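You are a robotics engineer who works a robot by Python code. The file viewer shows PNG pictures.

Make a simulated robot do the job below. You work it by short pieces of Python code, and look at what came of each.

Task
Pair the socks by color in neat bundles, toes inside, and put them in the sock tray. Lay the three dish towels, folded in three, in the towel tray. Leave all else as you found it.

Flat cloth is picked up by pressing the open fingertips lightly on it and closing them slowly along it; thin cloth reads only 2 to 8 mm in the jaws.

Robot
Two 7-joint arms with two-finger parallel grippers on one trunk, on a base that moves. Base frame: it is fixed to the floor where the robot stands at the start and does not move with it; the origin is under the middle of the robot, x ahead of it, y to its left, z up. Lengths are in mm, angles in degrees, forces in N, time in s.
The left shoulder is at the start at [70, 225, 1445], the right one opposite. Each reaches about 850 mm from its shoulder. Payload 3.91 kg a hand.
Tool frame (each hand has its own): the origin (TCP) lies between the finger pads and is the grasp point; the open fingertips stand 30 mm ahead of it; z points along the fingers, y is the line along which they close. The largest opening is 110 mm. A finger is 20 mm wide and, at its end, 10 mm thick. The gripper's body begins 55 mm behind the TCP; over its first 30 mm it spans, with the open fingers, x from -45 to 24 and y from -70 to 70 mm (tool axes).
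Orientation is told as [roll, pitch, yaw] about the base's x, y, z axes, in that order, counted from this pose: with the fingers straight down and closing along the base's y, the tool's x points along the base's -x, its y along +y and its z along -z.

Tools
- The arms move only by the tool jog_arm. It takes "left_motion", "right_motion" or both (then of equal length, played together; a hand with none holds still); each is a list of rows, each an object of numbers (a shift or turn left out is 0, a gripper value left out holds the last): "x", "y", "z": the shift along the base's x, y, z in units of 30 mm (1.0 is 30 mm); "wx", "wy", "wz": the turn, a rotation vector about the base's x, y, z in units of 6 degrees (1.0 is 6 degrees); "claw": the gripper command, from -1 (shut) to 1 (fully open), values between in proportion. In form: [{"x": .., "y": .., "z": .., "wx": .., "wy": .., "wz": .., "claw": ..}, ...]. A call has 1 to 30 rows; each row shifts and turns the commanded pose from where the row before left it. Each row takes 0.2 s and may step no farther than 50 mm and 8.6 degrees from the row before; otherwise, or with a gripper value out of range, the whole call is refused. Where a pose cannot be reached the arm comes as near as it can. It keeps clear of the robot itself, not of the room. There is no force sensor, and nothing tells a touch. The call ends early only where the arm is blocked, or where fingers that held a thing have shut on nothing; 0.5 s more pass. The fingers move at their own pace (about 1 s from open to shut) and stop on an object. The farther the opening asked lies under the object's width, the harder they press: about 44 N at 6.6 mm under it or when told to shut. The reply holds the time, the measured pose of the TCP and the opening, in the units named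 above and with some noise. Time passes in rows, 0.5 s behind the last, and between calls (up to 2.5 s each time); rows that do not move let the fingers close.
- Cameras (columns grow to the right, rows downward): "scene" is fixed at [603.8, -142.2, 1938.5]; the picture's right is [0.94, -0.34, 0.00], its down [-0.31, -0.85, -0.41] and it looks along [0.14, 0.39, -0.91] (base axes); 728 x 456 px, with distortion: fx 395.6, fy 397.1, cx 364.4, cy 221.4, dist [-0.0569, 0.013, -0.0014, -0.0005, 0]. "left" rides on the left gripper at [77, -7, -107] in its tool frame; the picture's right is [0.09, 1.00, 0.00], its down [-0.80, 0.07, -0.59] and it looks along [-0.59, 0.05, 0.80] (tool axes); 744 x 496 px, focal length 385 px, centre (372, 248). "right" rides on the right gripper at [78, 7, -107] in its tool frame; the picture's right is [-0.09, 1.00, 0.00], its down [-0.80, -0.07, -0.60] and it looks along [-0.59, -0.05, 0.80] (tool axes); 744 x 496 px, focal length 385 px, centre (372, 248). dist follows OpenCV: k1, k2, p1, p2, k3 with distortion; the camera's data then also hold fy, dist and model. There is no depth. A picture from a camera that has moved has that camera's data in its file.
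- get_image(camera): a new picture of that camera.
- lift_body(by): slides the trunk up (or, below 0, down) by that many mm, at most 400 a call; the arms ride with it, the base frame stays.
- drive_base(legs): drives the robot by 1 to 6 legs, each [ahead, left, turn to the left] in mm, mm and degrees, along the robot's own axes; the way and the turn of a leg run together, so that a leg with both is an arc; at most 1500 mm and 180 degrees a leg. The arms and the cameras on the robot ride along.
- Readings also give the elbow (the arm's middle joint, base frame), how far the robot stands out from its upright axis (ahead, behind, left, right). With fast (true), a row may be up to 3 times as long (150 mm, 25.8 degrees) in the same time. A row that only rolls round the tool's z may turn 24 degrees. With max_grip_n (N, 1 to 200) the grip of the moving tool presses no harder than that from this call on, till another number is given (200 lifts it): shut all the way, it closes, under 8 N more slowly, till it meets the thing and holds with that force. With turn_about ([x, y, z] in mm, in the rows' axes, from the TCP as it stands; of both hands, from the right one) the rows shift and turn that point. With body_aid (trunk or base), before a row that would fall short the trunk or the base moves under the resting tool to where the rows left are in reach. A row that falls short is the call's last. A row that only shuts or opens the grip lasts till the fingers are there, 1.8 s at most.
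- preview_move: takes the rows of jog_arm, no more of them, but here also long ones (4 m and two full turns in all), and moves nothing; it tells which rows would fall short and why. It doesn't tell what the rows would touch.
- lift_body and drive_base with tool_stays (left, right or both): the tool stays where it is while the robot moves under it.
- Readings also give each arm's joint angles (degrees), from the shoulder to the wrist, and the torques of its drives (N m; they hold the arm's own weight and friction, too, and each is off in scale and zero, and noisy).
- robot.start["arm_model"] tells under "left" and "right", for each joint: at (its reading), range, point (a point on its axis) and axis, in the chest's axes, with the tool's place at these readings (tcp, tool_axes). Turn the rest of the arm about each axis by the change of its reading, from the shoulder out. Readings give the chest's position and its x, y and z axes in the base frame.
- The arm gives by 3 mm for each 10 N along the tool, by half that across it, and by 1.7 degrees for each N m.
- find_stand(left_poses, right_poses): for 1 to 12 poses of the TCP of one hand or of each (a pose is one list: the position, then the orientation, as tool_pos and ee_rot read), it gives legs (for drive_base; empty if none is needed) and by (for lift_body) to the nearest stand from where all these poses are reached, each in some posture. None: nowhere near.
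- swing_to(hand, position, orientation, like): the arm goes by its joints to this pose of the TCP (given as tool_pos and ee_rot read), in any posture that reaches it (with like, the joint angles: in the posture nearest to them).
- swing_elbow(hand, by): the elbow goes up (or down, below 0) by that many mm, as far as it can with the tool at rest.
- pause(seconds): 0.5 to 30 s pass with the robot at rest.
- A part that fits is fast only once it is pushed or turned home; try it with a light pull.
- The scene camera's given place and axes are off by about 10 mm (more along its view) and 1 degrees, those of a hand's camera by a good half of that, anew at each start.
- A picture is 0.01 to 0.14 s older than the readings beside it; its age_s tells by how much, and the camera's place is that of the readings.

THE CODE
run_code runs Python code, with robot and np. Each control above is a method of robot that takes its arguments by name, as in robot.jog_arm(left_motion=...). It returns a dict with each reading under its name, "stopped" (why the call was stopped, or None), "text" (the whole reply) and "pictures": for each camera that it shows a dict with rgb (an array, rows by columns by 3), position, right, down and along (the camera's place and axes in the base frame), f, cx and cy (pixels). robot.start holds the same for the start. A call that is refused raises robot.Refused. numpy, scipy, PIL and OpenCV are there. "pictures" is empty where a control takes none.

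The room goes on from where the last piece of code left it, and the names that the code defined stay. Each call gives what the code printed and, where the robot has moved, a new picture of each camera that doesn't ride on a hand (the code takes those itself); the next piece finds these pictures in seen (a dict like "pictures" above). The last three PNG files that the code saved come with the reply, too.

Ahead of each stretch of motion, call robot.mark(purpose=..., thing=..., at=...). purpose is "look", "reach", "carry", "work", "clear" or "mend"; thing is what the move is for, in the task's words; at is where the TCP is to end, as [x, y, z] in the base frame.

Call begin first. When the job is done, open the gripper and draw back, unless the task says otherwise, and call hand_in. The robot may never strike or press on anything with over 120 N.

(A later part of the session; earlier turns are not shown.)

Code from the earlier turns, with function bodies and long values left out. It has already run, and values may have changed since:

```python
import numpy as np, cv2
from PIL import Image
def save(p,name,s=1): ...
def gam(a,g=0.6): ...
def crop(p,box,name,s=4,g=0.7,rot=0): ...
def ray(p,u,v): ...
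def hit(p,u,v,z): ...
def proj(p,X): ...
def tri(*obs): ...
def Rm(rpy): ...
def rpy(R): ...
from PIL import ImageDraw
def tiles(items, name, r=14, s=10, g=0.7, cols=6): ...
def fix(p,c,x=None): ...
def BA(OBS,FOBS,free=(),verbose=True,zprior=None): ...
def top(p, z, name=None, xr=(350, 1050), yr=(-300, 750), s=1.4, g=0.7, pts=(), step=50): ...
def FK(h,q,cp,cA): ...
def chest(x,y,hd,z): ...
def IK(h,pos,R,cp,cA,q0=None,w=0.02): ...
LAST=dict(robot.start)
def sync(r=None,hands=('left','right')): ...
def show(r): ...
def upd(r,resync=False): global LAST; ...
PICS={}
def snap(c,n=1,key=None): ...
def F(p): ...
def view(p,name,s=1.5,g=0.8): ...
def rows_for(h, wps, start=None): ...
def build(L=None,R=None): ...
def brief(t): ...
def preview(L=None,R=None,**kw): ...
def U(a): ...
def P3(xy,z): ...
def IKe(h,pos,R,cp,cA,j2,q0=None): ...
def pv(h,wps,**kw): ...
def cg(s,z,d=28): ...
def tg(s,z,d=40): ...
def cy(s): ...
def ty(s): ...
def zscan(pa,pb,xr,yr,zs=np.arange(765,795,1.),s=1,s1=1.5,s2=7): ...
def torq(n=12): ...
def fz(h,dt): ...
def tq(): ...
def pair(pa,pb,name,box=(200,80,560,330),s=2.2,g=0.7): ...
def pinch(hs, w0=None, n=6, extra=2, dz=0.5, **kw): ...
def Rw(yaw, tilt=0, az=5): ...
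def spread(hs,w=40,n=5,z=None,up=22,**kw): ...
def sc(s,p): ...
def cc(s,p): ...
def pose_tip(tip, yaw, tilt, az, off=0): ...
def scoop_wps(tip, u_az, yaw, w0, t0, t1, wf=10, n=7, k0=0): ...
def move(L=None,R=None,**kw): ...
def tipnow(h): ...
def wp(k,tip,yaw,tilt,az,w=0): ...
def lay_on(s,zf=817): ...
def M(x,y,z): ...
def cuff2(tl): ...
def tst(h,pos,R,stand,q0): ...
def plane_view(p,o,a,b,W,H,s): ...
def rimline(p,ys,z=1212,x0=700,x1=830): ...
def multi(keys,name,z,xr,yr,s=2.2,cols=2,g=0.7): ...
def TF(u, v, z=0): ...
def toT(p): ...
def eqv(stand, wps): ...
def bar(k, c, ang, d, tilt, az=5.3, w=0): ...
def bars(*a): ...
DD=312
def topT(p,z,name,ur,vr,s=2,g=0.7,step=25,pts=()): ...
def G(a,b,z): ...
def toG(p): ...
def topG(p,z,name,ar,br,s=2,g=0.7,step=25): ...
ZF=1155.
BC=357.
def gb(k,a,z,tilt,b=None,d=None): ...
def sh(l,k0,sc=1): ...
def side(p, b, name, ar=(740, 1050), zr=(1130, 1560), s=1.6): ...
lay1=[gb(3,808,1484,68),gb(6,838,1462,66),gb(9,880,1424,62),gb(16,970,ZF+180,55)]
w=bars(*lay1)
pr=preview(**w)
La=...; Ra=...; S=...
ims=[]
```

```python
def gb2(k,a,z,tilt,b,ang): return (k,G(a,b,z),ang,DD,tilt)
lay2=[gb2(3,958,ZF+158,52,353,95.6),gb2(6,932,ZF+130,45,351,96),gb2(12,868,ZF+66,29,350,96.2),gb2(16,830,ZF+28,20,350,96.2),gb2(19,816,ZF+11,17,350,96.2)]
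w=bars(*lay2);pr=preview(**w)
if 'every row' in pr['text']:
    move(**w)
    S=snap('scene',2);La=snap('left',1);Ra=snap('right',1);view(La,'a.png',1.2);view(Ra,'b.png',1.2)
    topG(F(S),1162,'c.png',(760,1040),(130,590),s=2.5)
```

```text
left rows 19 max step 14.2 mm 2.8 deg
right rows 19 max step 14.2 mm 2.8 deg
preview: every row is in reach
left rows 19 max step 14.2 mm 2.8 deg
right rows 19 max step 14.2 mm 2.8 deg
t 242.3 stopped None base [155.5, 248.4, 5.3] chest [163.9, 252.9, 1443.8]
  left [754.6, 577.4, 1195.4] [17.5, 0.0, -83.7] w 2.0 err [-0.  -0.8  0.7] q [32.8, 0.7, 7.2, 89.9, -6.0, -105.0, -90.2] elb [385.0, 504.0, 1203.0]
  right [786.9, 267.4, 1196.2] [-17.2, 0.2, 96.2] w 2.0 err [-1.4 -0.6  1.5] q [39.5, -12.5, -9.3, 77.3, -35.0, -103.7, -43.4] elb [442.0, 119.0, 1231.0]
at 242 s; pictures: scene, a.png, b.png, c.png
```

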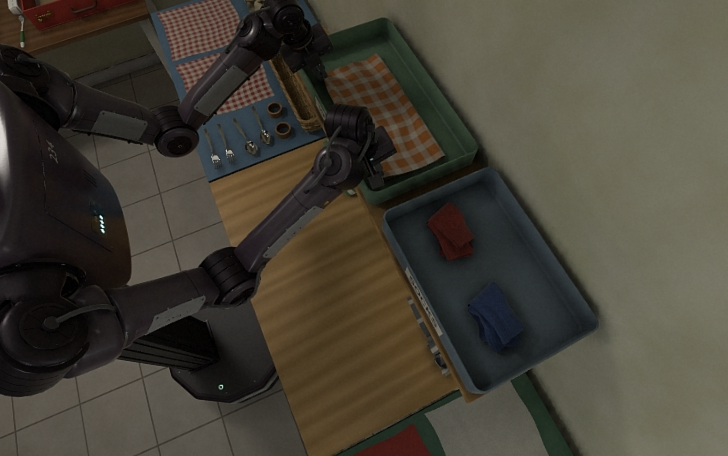

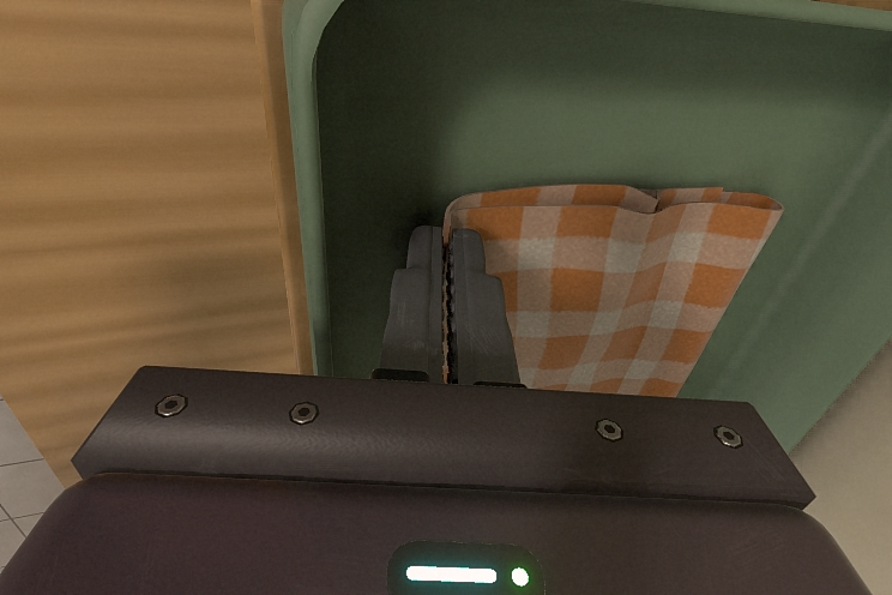

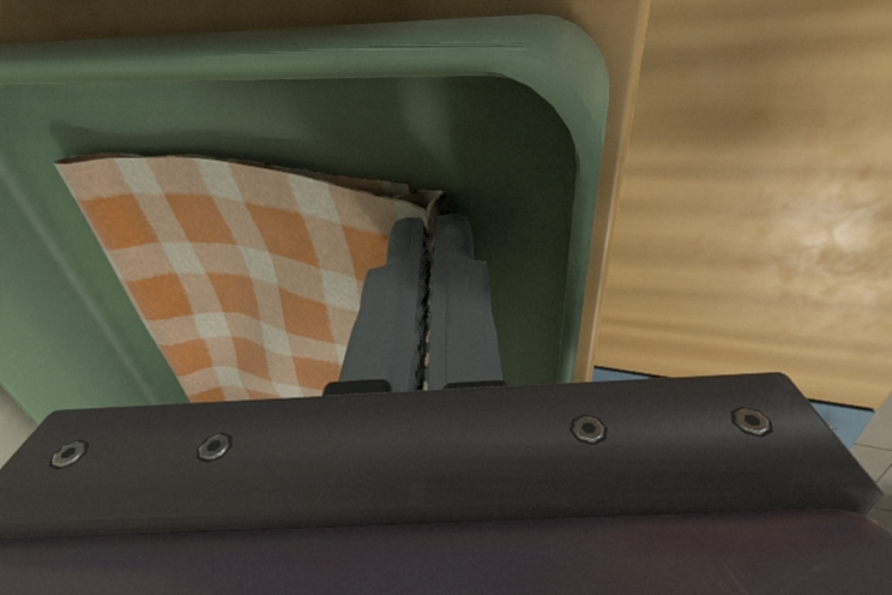

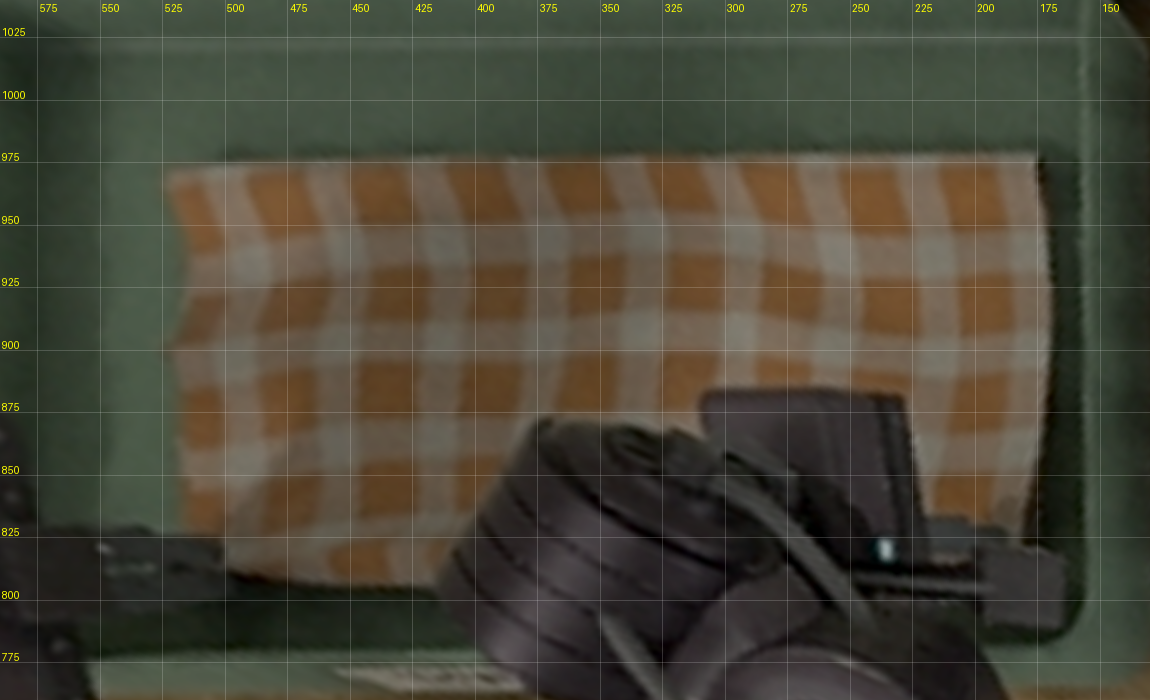

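```python
robot.mark(purpose='clear',thing='orange dish towel',at=list(G(720,500,1290)))
def gw(k,a,z,tilt,w,b=350,ang=96.2): return bar(k,G(a,b,z),ang,DD,tilt,5.3,w)
l=[gw(2,816,ZF+14,17,24),gw(4,812,ZF+26,17,26),gw(8,800,ZF+95,24,28)]
w=dict(L=[x[0] for x in l],R=[x[1] for x in l]);pr=preview(**w)
if 'every row' in pr['text']:
    move(**w)
    S=snap('scene',2);La=snap('left',2);Ra=snap('right',2);view(La,'a.png',1.2);view(Ra,'b.png',1.2)
    multi(['g_l1','tw_l4'],'c.png',785,(720,1000),(380,700),s=2.8)
```

```text
left rows 8 max step 20.9 mm 2.4 deg
right rows 8 max step 20.9 mm 2.4 deg
preview: every row is in reach
left rows 8 max step 20.9 mm 2.4 deg
right rows 8 max step 20.9 mm 2.4 deg
t 244.4 stopped None base [155.5, 248.4, 5.3] chest [164.1, 252.9, 1443.0]
  left [735.8, 575.2, 1278.0] [24.0, 0.0, -83.6] w 28.1 err [ 0.5 -1.2  0.6] q [35.2, 0.7, 6.6, 100.9, -2.9, -111.8, -92.9] elb [394.0, 505.0, 1210.0]
  right [768.2, 265.1, 1278.8] [-23.9, 0.1, 96.2] w 28.7 err [-0.7 -1.1  1.4] q [40.0, -14.5, -10.6, 90.0, -30.1, -111.1, -48.1] elb [441.0, 130.0, 1234.0]
at 244 s; pictures: scene, a.png, b.png, c.png
```

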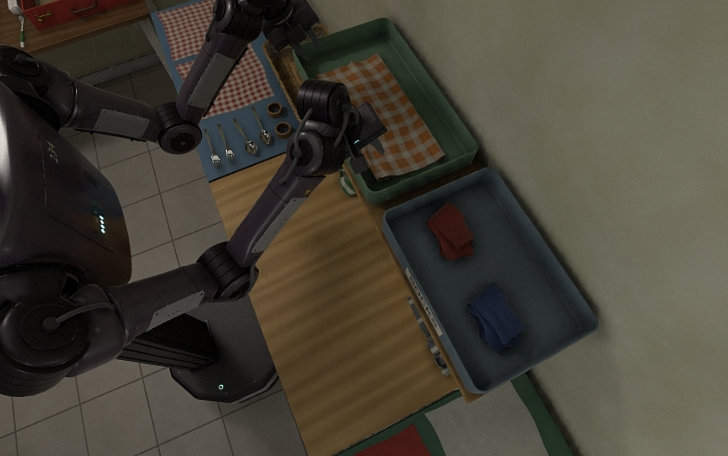

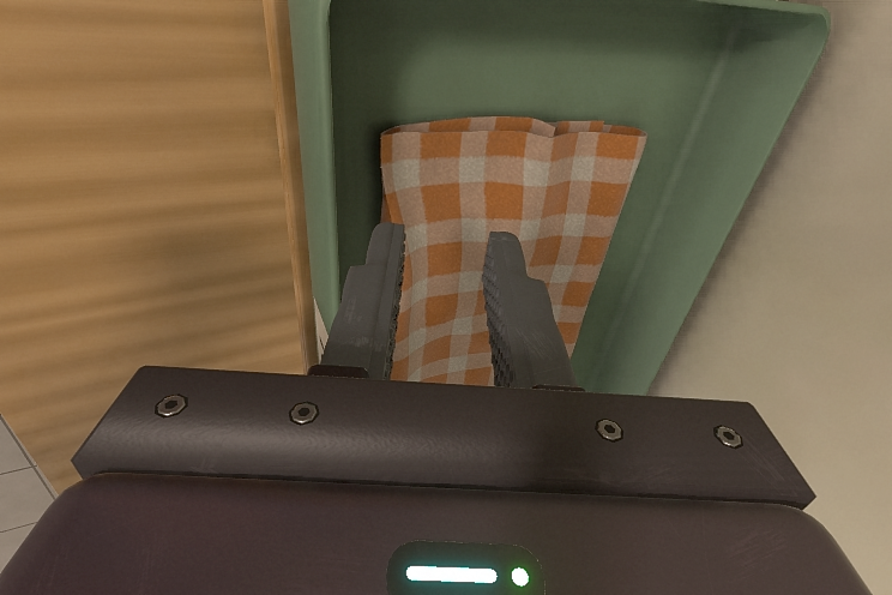

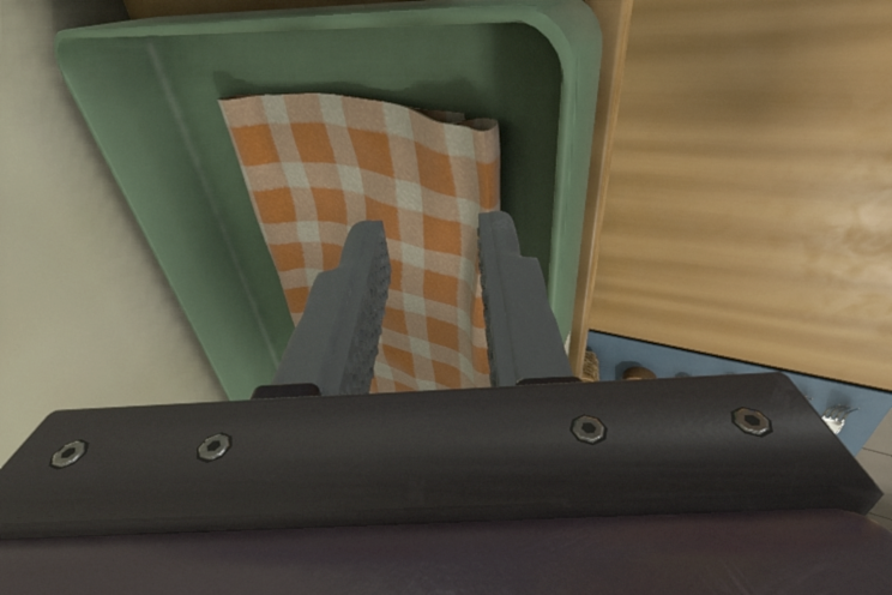

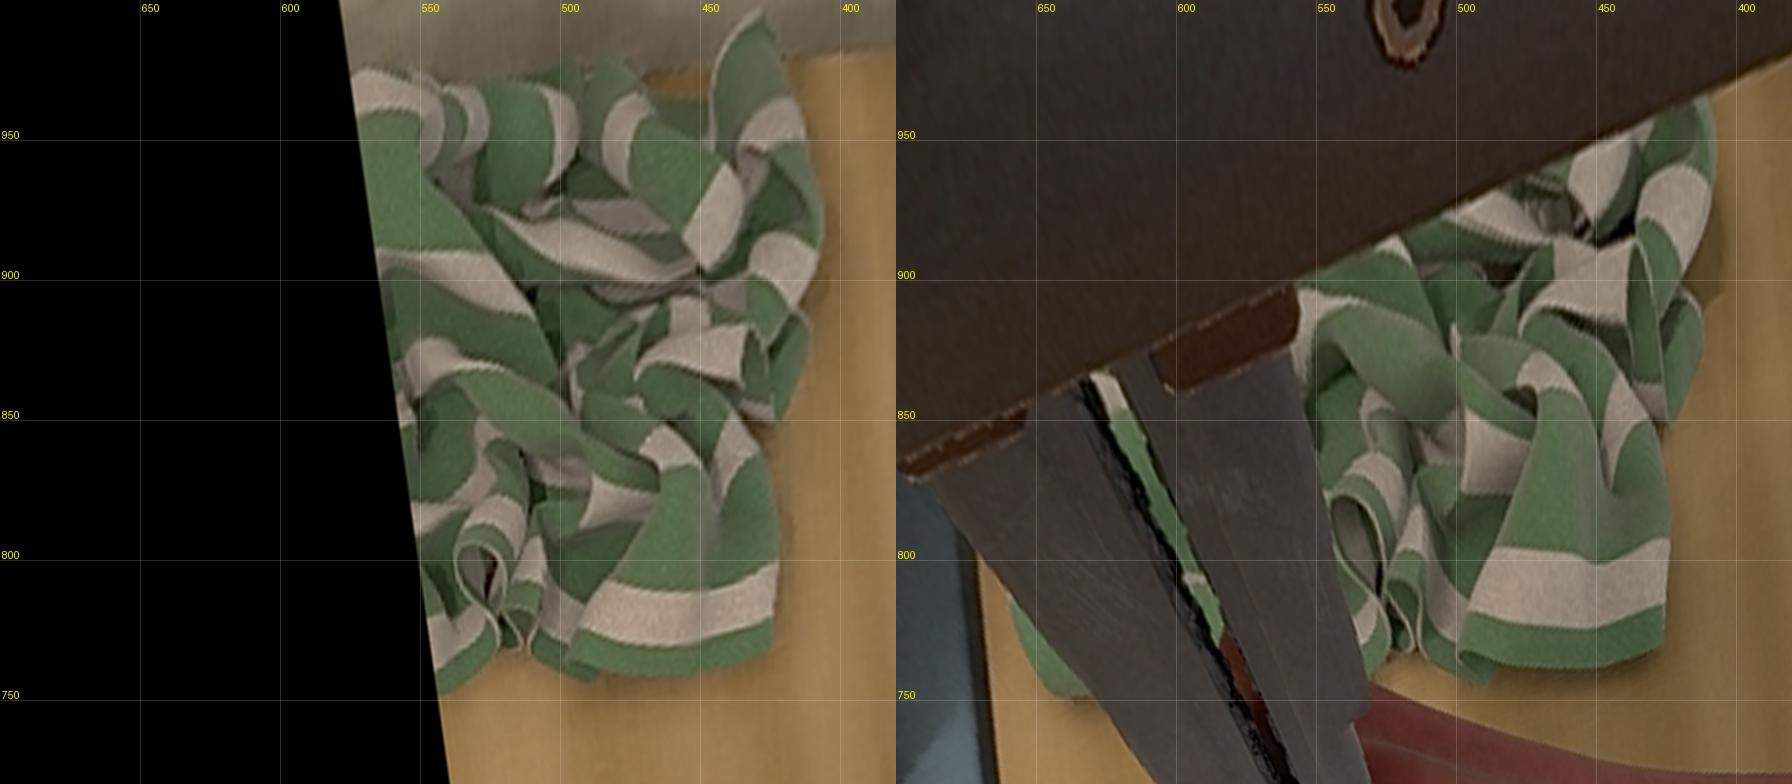

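```python
stand=(188,333,12)
robot.mark(purpose='reach',thing='green dish towel',at=[790,440,810])
Lp=[wp(4,G(712,500,1250),-84,30,5.3,30)]+eqv(stand,[(12,G(668,545,1050),Rw(-82,20,12),30)])
Rp=[wp(4,G(712,200,1250),96,32,5.3,30)]+eqv(stand,[(12,G(668,335,1050),Rw(98,20,12),30)])
print(toG(Lp[1][1]),toG(Rp[1][1]))
pr=preview(L=Lp,R=Rp)
b=LAST['robot x, y, heading'];d=np.array(stand[:2])-b[:2];hm=(b[2]+stand[2])/2
leg=[float(d@U(hm)),float(d@U(hm+90)),stand[2]-b[2]];print(leg)
if 'every row' in pr['text']:
    move(L=Lp,R=Rp)
    r=upd(robot.drive_base(legs=[leg]),True)
    if not r['stopped']: r=upd(robot.lift_body(by=-170),True)
    La=snap('left',3,'g_l2');Ra=snap('right',3,'g_r2');view(La,'a.png',1.5);view(Ra,'b.png',1.5)
```

```text
[651.67724812 409.68058713] [627.17639333 201.11475072]
left rows 12 max step 42.0 mm 1.8 deg
right rows 12 max step 39.8 mm 2.4 deg
preview: every row is in reach
[44.854011655921774, 78.74977865600913, 6.7]
left rows 12 max step 42.0 mm 1.8 deg
right rows 12 max step 39.8 mm 2.4 deg
t 247.5 stopped None base [155.4, 248.4, 5.3] chest [161.2, 251.9, 1443.0]
  left [610.0, 466.5, 1050.4] [20.2, 1.5, -88.2] w 31.0 err [-1.  -1.6  0.4] q [-5.6, 5.5, -10.1, 113.7, -5.5, -87.2, -76.8] elb [195.0, 506.0, 1144.0]
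  right [604.2, 256.3, 1051.1] [-20.1, -1.5, 91.5] w 28.7 err [-1.7 -1.9  1.1] q [5.6, 9.7, -34.4, 108.6, -20.5, -91.0, -29.8] elb [296.0, -2.0, 1149.0]
t 249.2 stopped None base [193.2, 333.6, 11.9] chest [194.8, 340.2, 1443.0]
  left [615.1, 604.9, 1050.0] [20.1, 1.3, -81.5] w 31.0 err [0. 0. 0.] q [-5.7, 5.5, -10.0, 113.8, -5.5, -87.2, -76.8] elb [197.0, 593.0, 1144.0]
  right [633.9, 395.5, 1051.3] [-20.0, -1.4, 98.1] w 28.7 err [0. 0. 0.] q [5.6, 9.7, -34.5, 108.7, -20.5, -91.0, -29.8] elb [357.0, 101.0, 1149.0]
t 251.9 stopped None base [193.1, 333.3, 11.8] chest [193.2, 336.9, 1273.5]
  left [614.7, 602.8, 881.4] [20.2, 1.4, -81.6] w 31.0 err [0. 0. 0.] q [-5.6, 5.4, -10.0, 113.7, -4.9, -87.2, -77.4] elb [198.0, 593.0, 974.0]
  right [633.4, 392.7, 882.2] [-20.1, -1.5, 98.1] w 28.7 err [0. 0. 0.] q [5.6, 9.5, -34.0, 108.5, -21.8, -91.0, -29.1] elb [357.0, 102.0, 979.0]
at 252 s; pictures: scene, a.png, b.png
```

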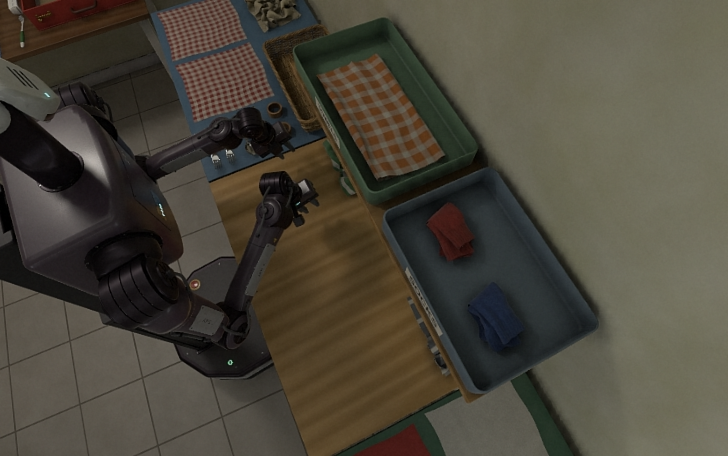

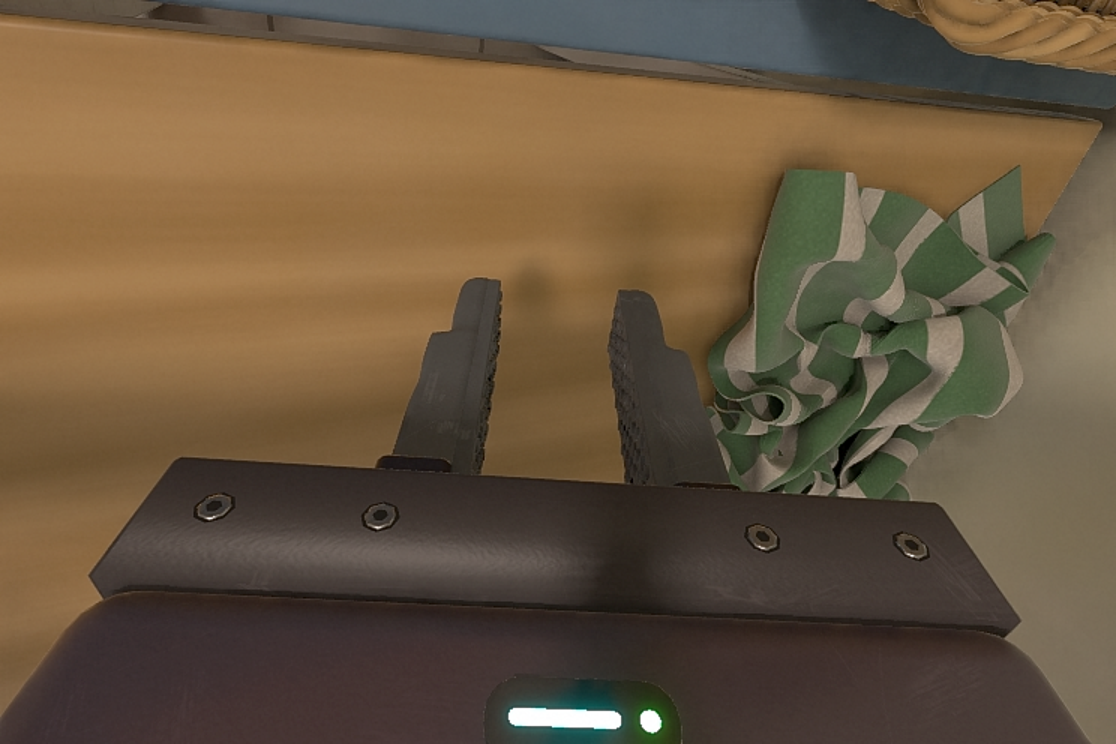

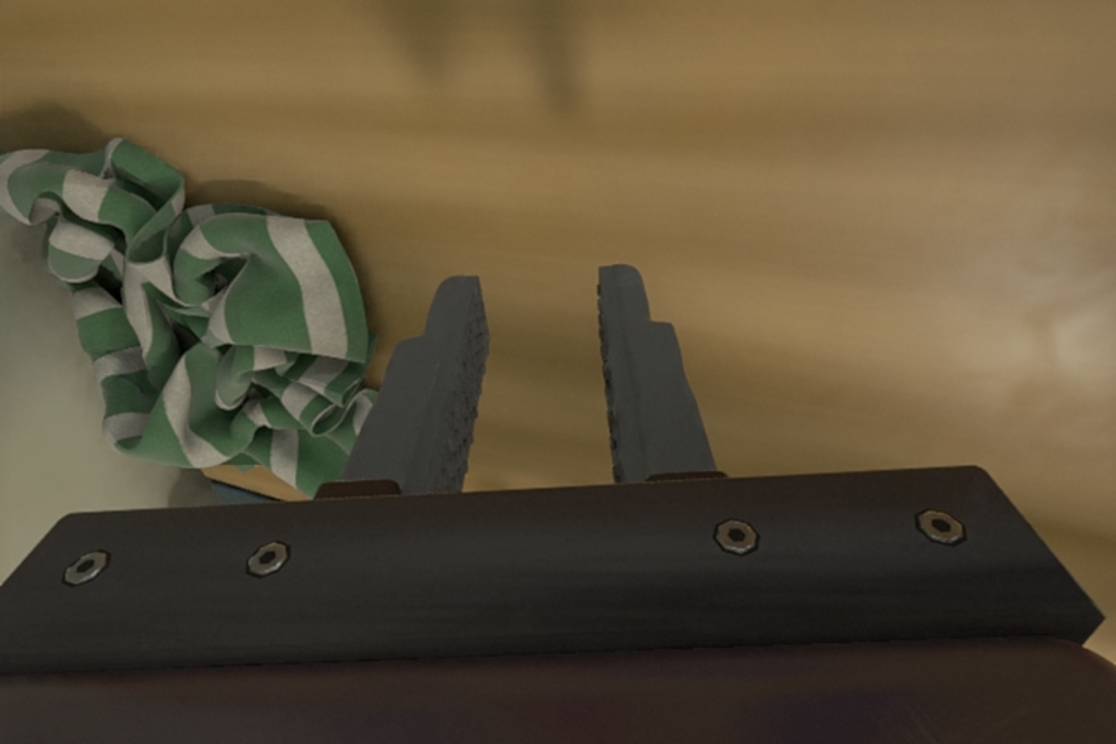

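```python
crop(La,(450,90,720,340),'a.png',5,0.7);crop(Ra,(80,110,280,320),'b.png',5,0.7)
Image.fromarray(np.hstack([np.array(Image.fromarray(gam(PICS['tw_l2']['rgb'],.7)).crop((550,290,744,410)).resize((970,600),Image.BICUBIC)),np.array(Image.fromarray(gam(PICS['tw_l3']['rgb'],.7)).crop((550,290,744,410)).resize((970,600),Image.BICUBIC))])).save('c.png')
```

```text
at 252 s; pictures: a.png, b.png, c.png
```

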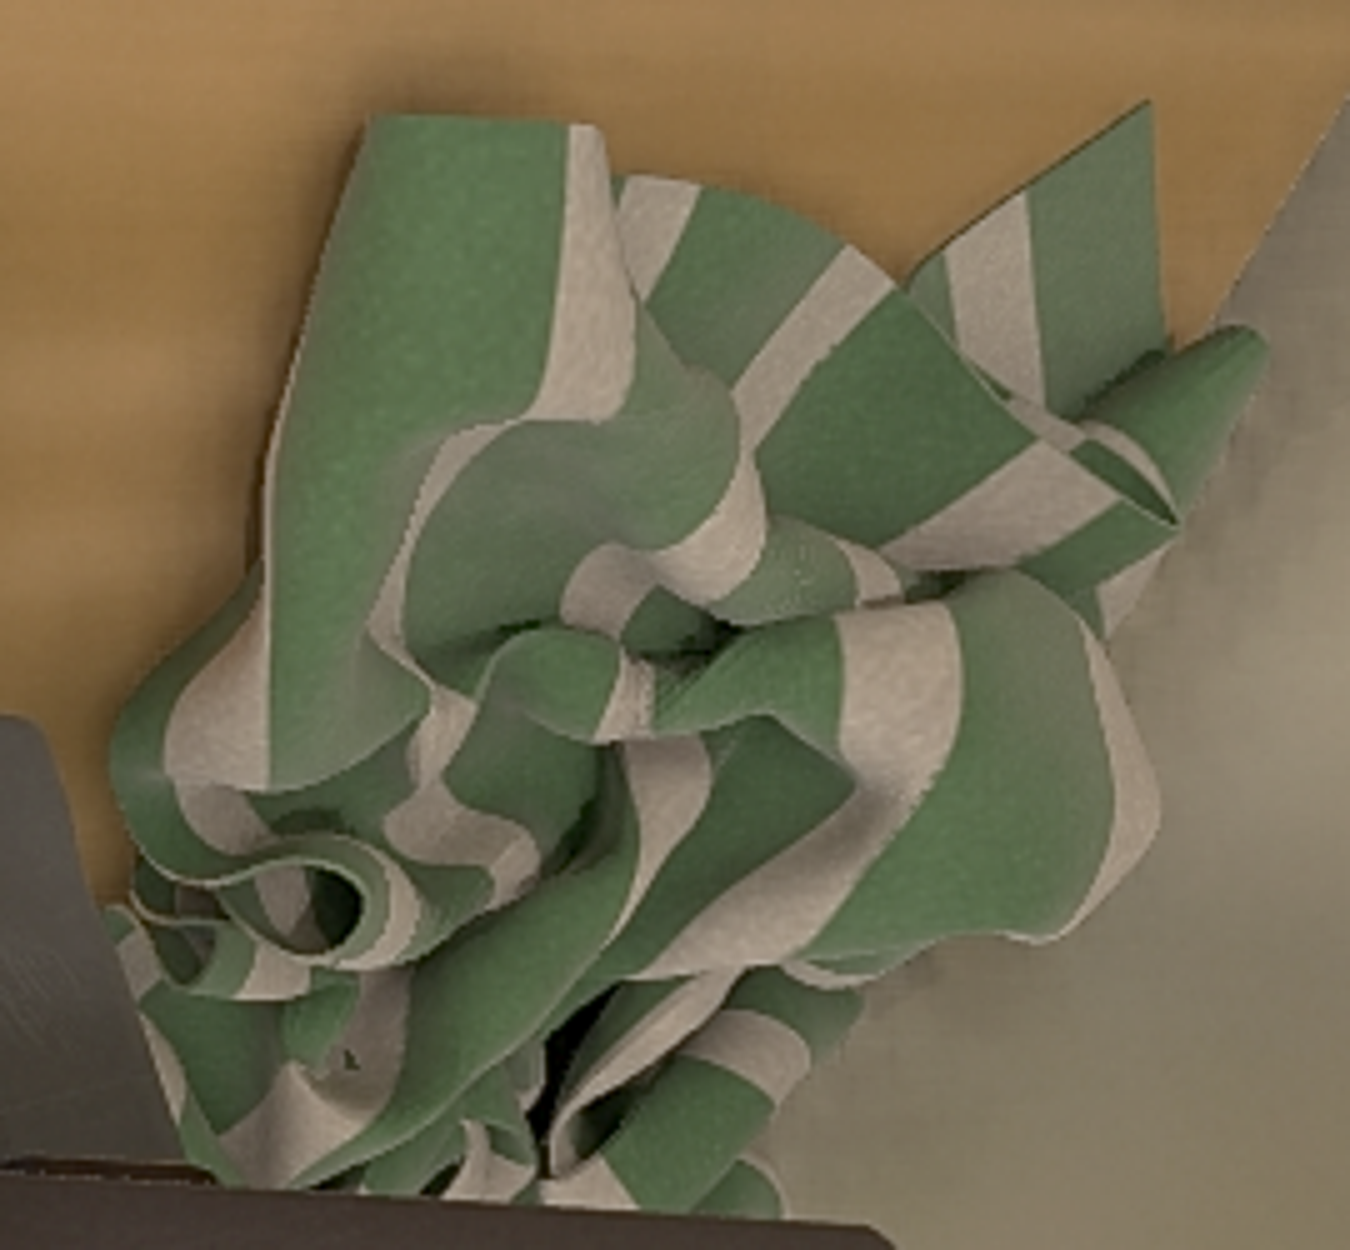

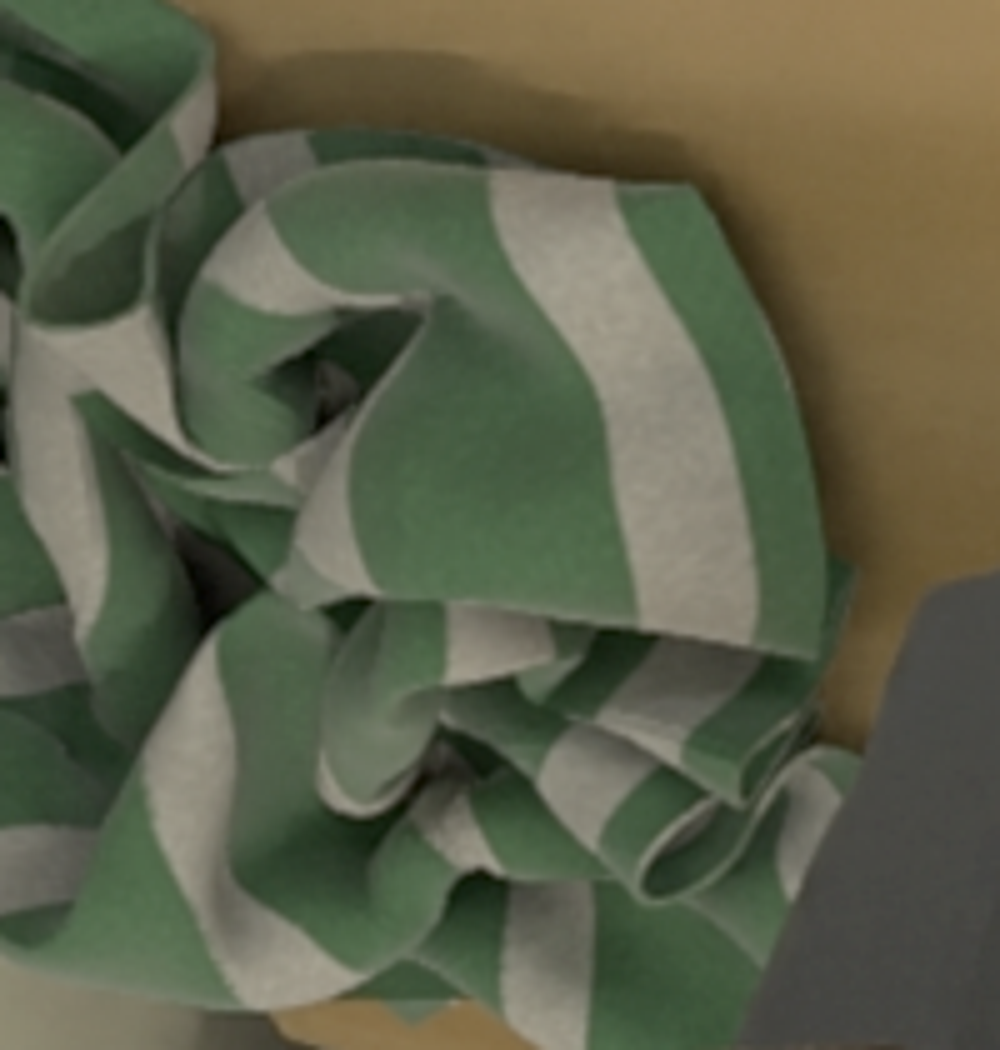

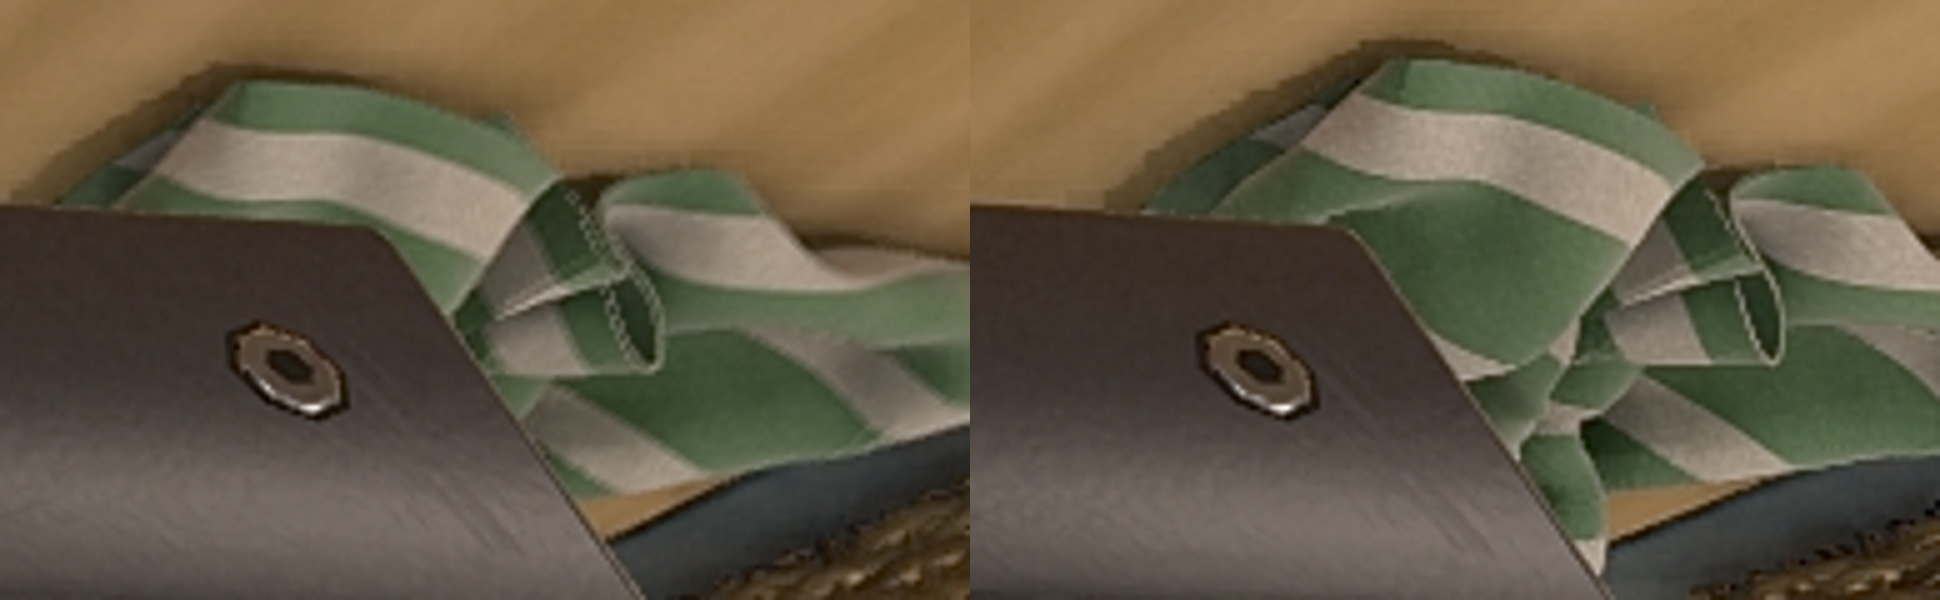

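```python
Sg=snap('scene',4,'Sg0')
view(Sg,'a.png',2)
view(PICS['g_l2'],'b.png',1.8);view(PICS['g_r2'],'c.png',1.8)
print(LAST['text'])
```

```text
time_s: 251.9
left_tool_pos: [614.7, 602.8, 881.4]
left_ee_rot: [20.2, 1.4, -81.6]
left_width: 31.0
left_joint angles: [-5.6, 5.4, -10.0, 113.7, -4.9, -87.2, -77.4]
left_joint torques: [6.81, -0.28, 0.82, 8.27, 0.11, 0.41, 0.02]
left_elbow: [198.0, 593.0, 974.0]
right_tool_pos: [633.4, 392.7, 882.2]
right_ee_rot: [-20.1, -1.5, 98.1]
right_width: 28.7
right_joint angles: [5.6, 9.5, -34.0, 108.5, -21.8, -91.0, -29.1]
right_joint torques: [9.82, -2.77, 1.62, 7.94, 0.37, 0.24, 0.03]
right_elbow: [357.0, 102.0, 979.0]
trunk travel left (down, up): [-768.0, 172.0]
robot x, y, heading: [193.1, 333.3, 11.8]
stands out: [510.0, 260.0, 310.0, 330.0]
chest position: [193.2, 336.9, 1273.5]
chest axes: [[0.9787, 0.2053, -0.0025], [-0.2053, 0.9787, -0.0003], [0.0024, 0.0008, 1.0]]
at 252 s; pictures: a.png, b.png, c.png
```

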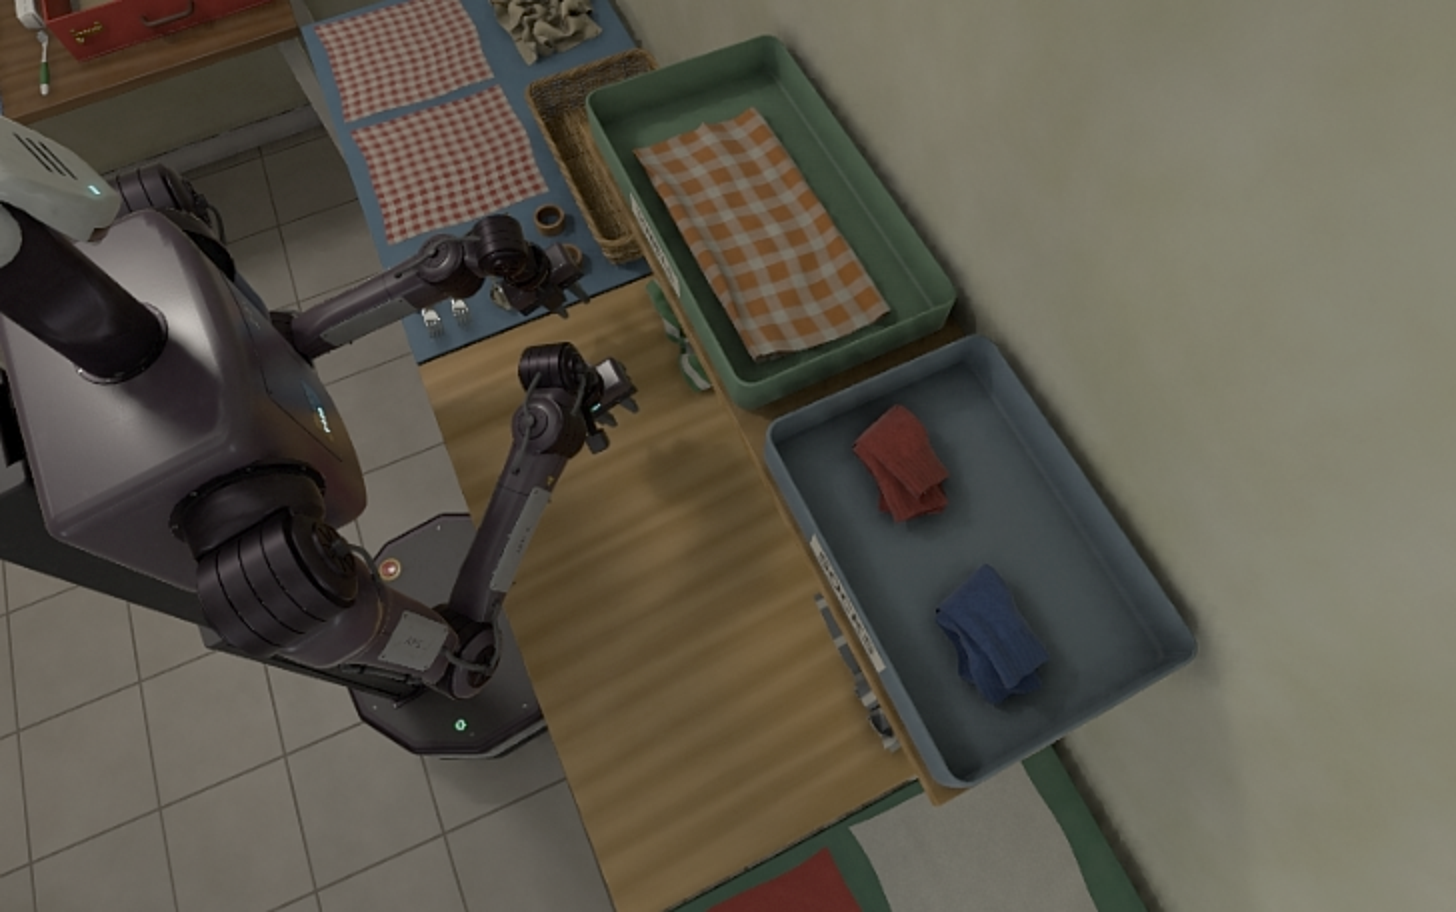

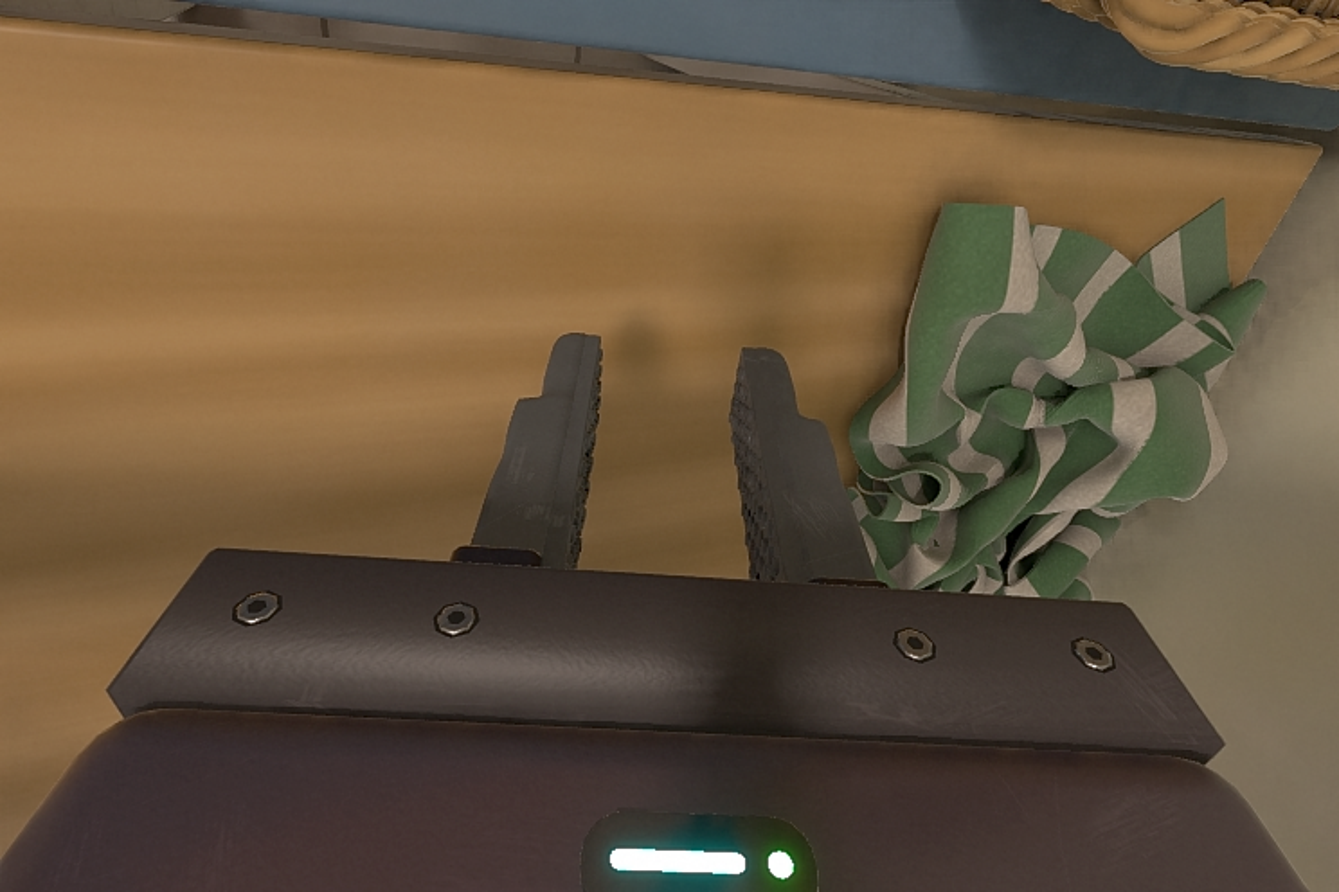

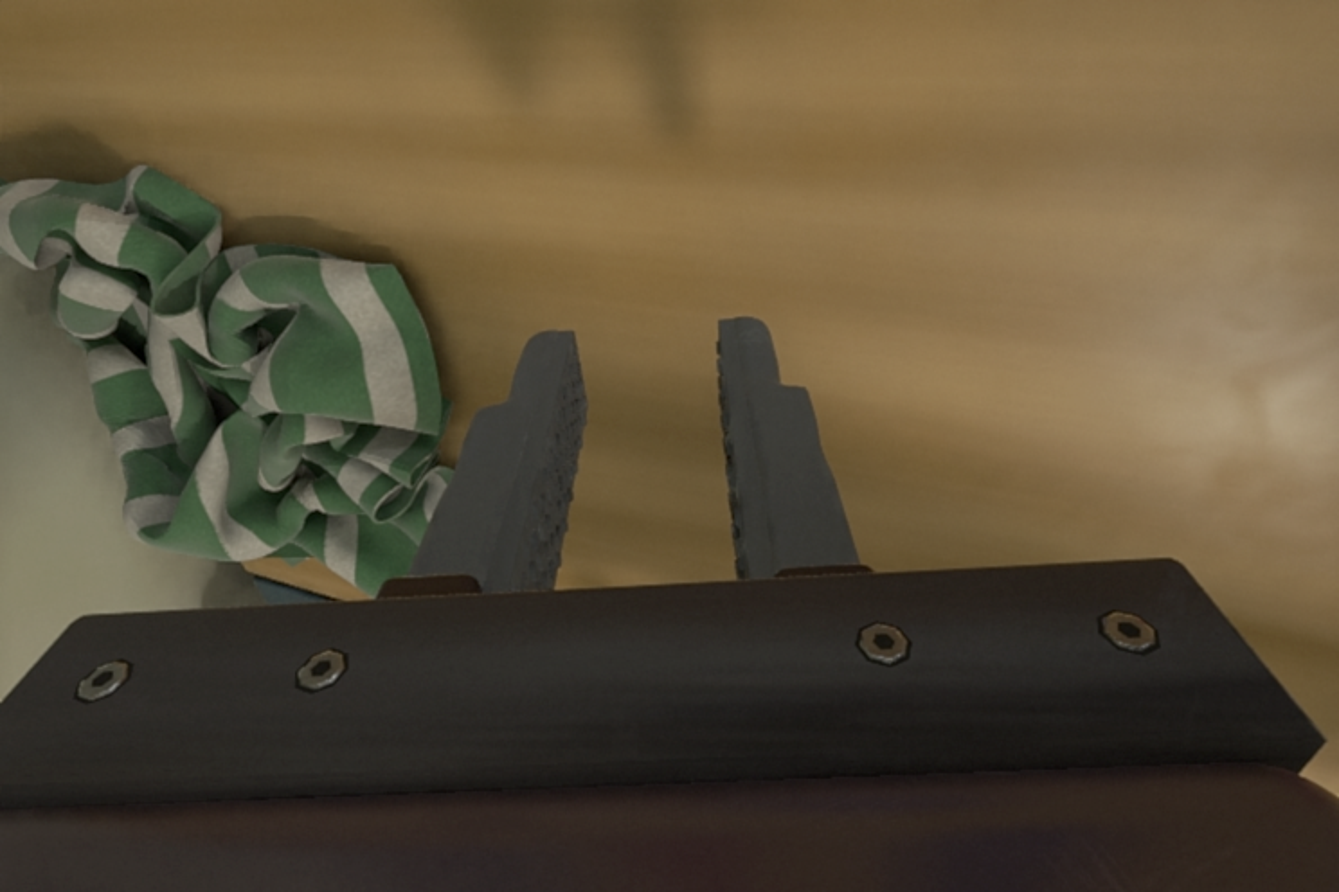

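```python
print([(k,np.round(PICS[k]['position']).tolist()) for k in PICS][-16:])
La=snap('left',4,'g_l2');Ra=snap('right',4,'g_r2')
crop(La,(440,90,744,350),'a.png',4.2,0.7);crop(Ra,(0,70,304,350),'b.png',4,0.65)
multi(['g_l2','g_r2','Sg0'],'c.png',795,(700,1000),(370,720),s=2,cols=2)
```

```text
[('tw_r2', [529.0, -32.0, 1028.0]), ('tw_l3', [589.0, 62.0, 1024.0]), ('tw_r3', [564.0, -78.0, 1028.0]), ('tw_l4', [517.0, 484.0, 1023.0]), ('tw_r4', [490.0, 344.0, 1028.0]), ('tw_l5', [596.0, 325.0, 1106.0]), ('tw_l6', [597.0, 325.0, 1205.0]), ('tw_r6', [560.0, -144.0, 1103.0]), ('tr_l', [607.0, 259.0, 1413.0]), ('tr_r', [620.0, -181.0, 1387.0]), ('o_l1', [592.0, 399.0, 990.0]), ('o_r1', [644.0, 21.0, 992.0]), ('g_l1', [469.0, 541.0, 1234.0]), ('g_l2', [561.0, 671.0, 981.0]), ('g_r2', [602.0, 308.0, 978.0]), ('Sg0', [604.0, -142.0, 1938.0])]
at 252 s; pictures: a.png, b.png, c.png
```

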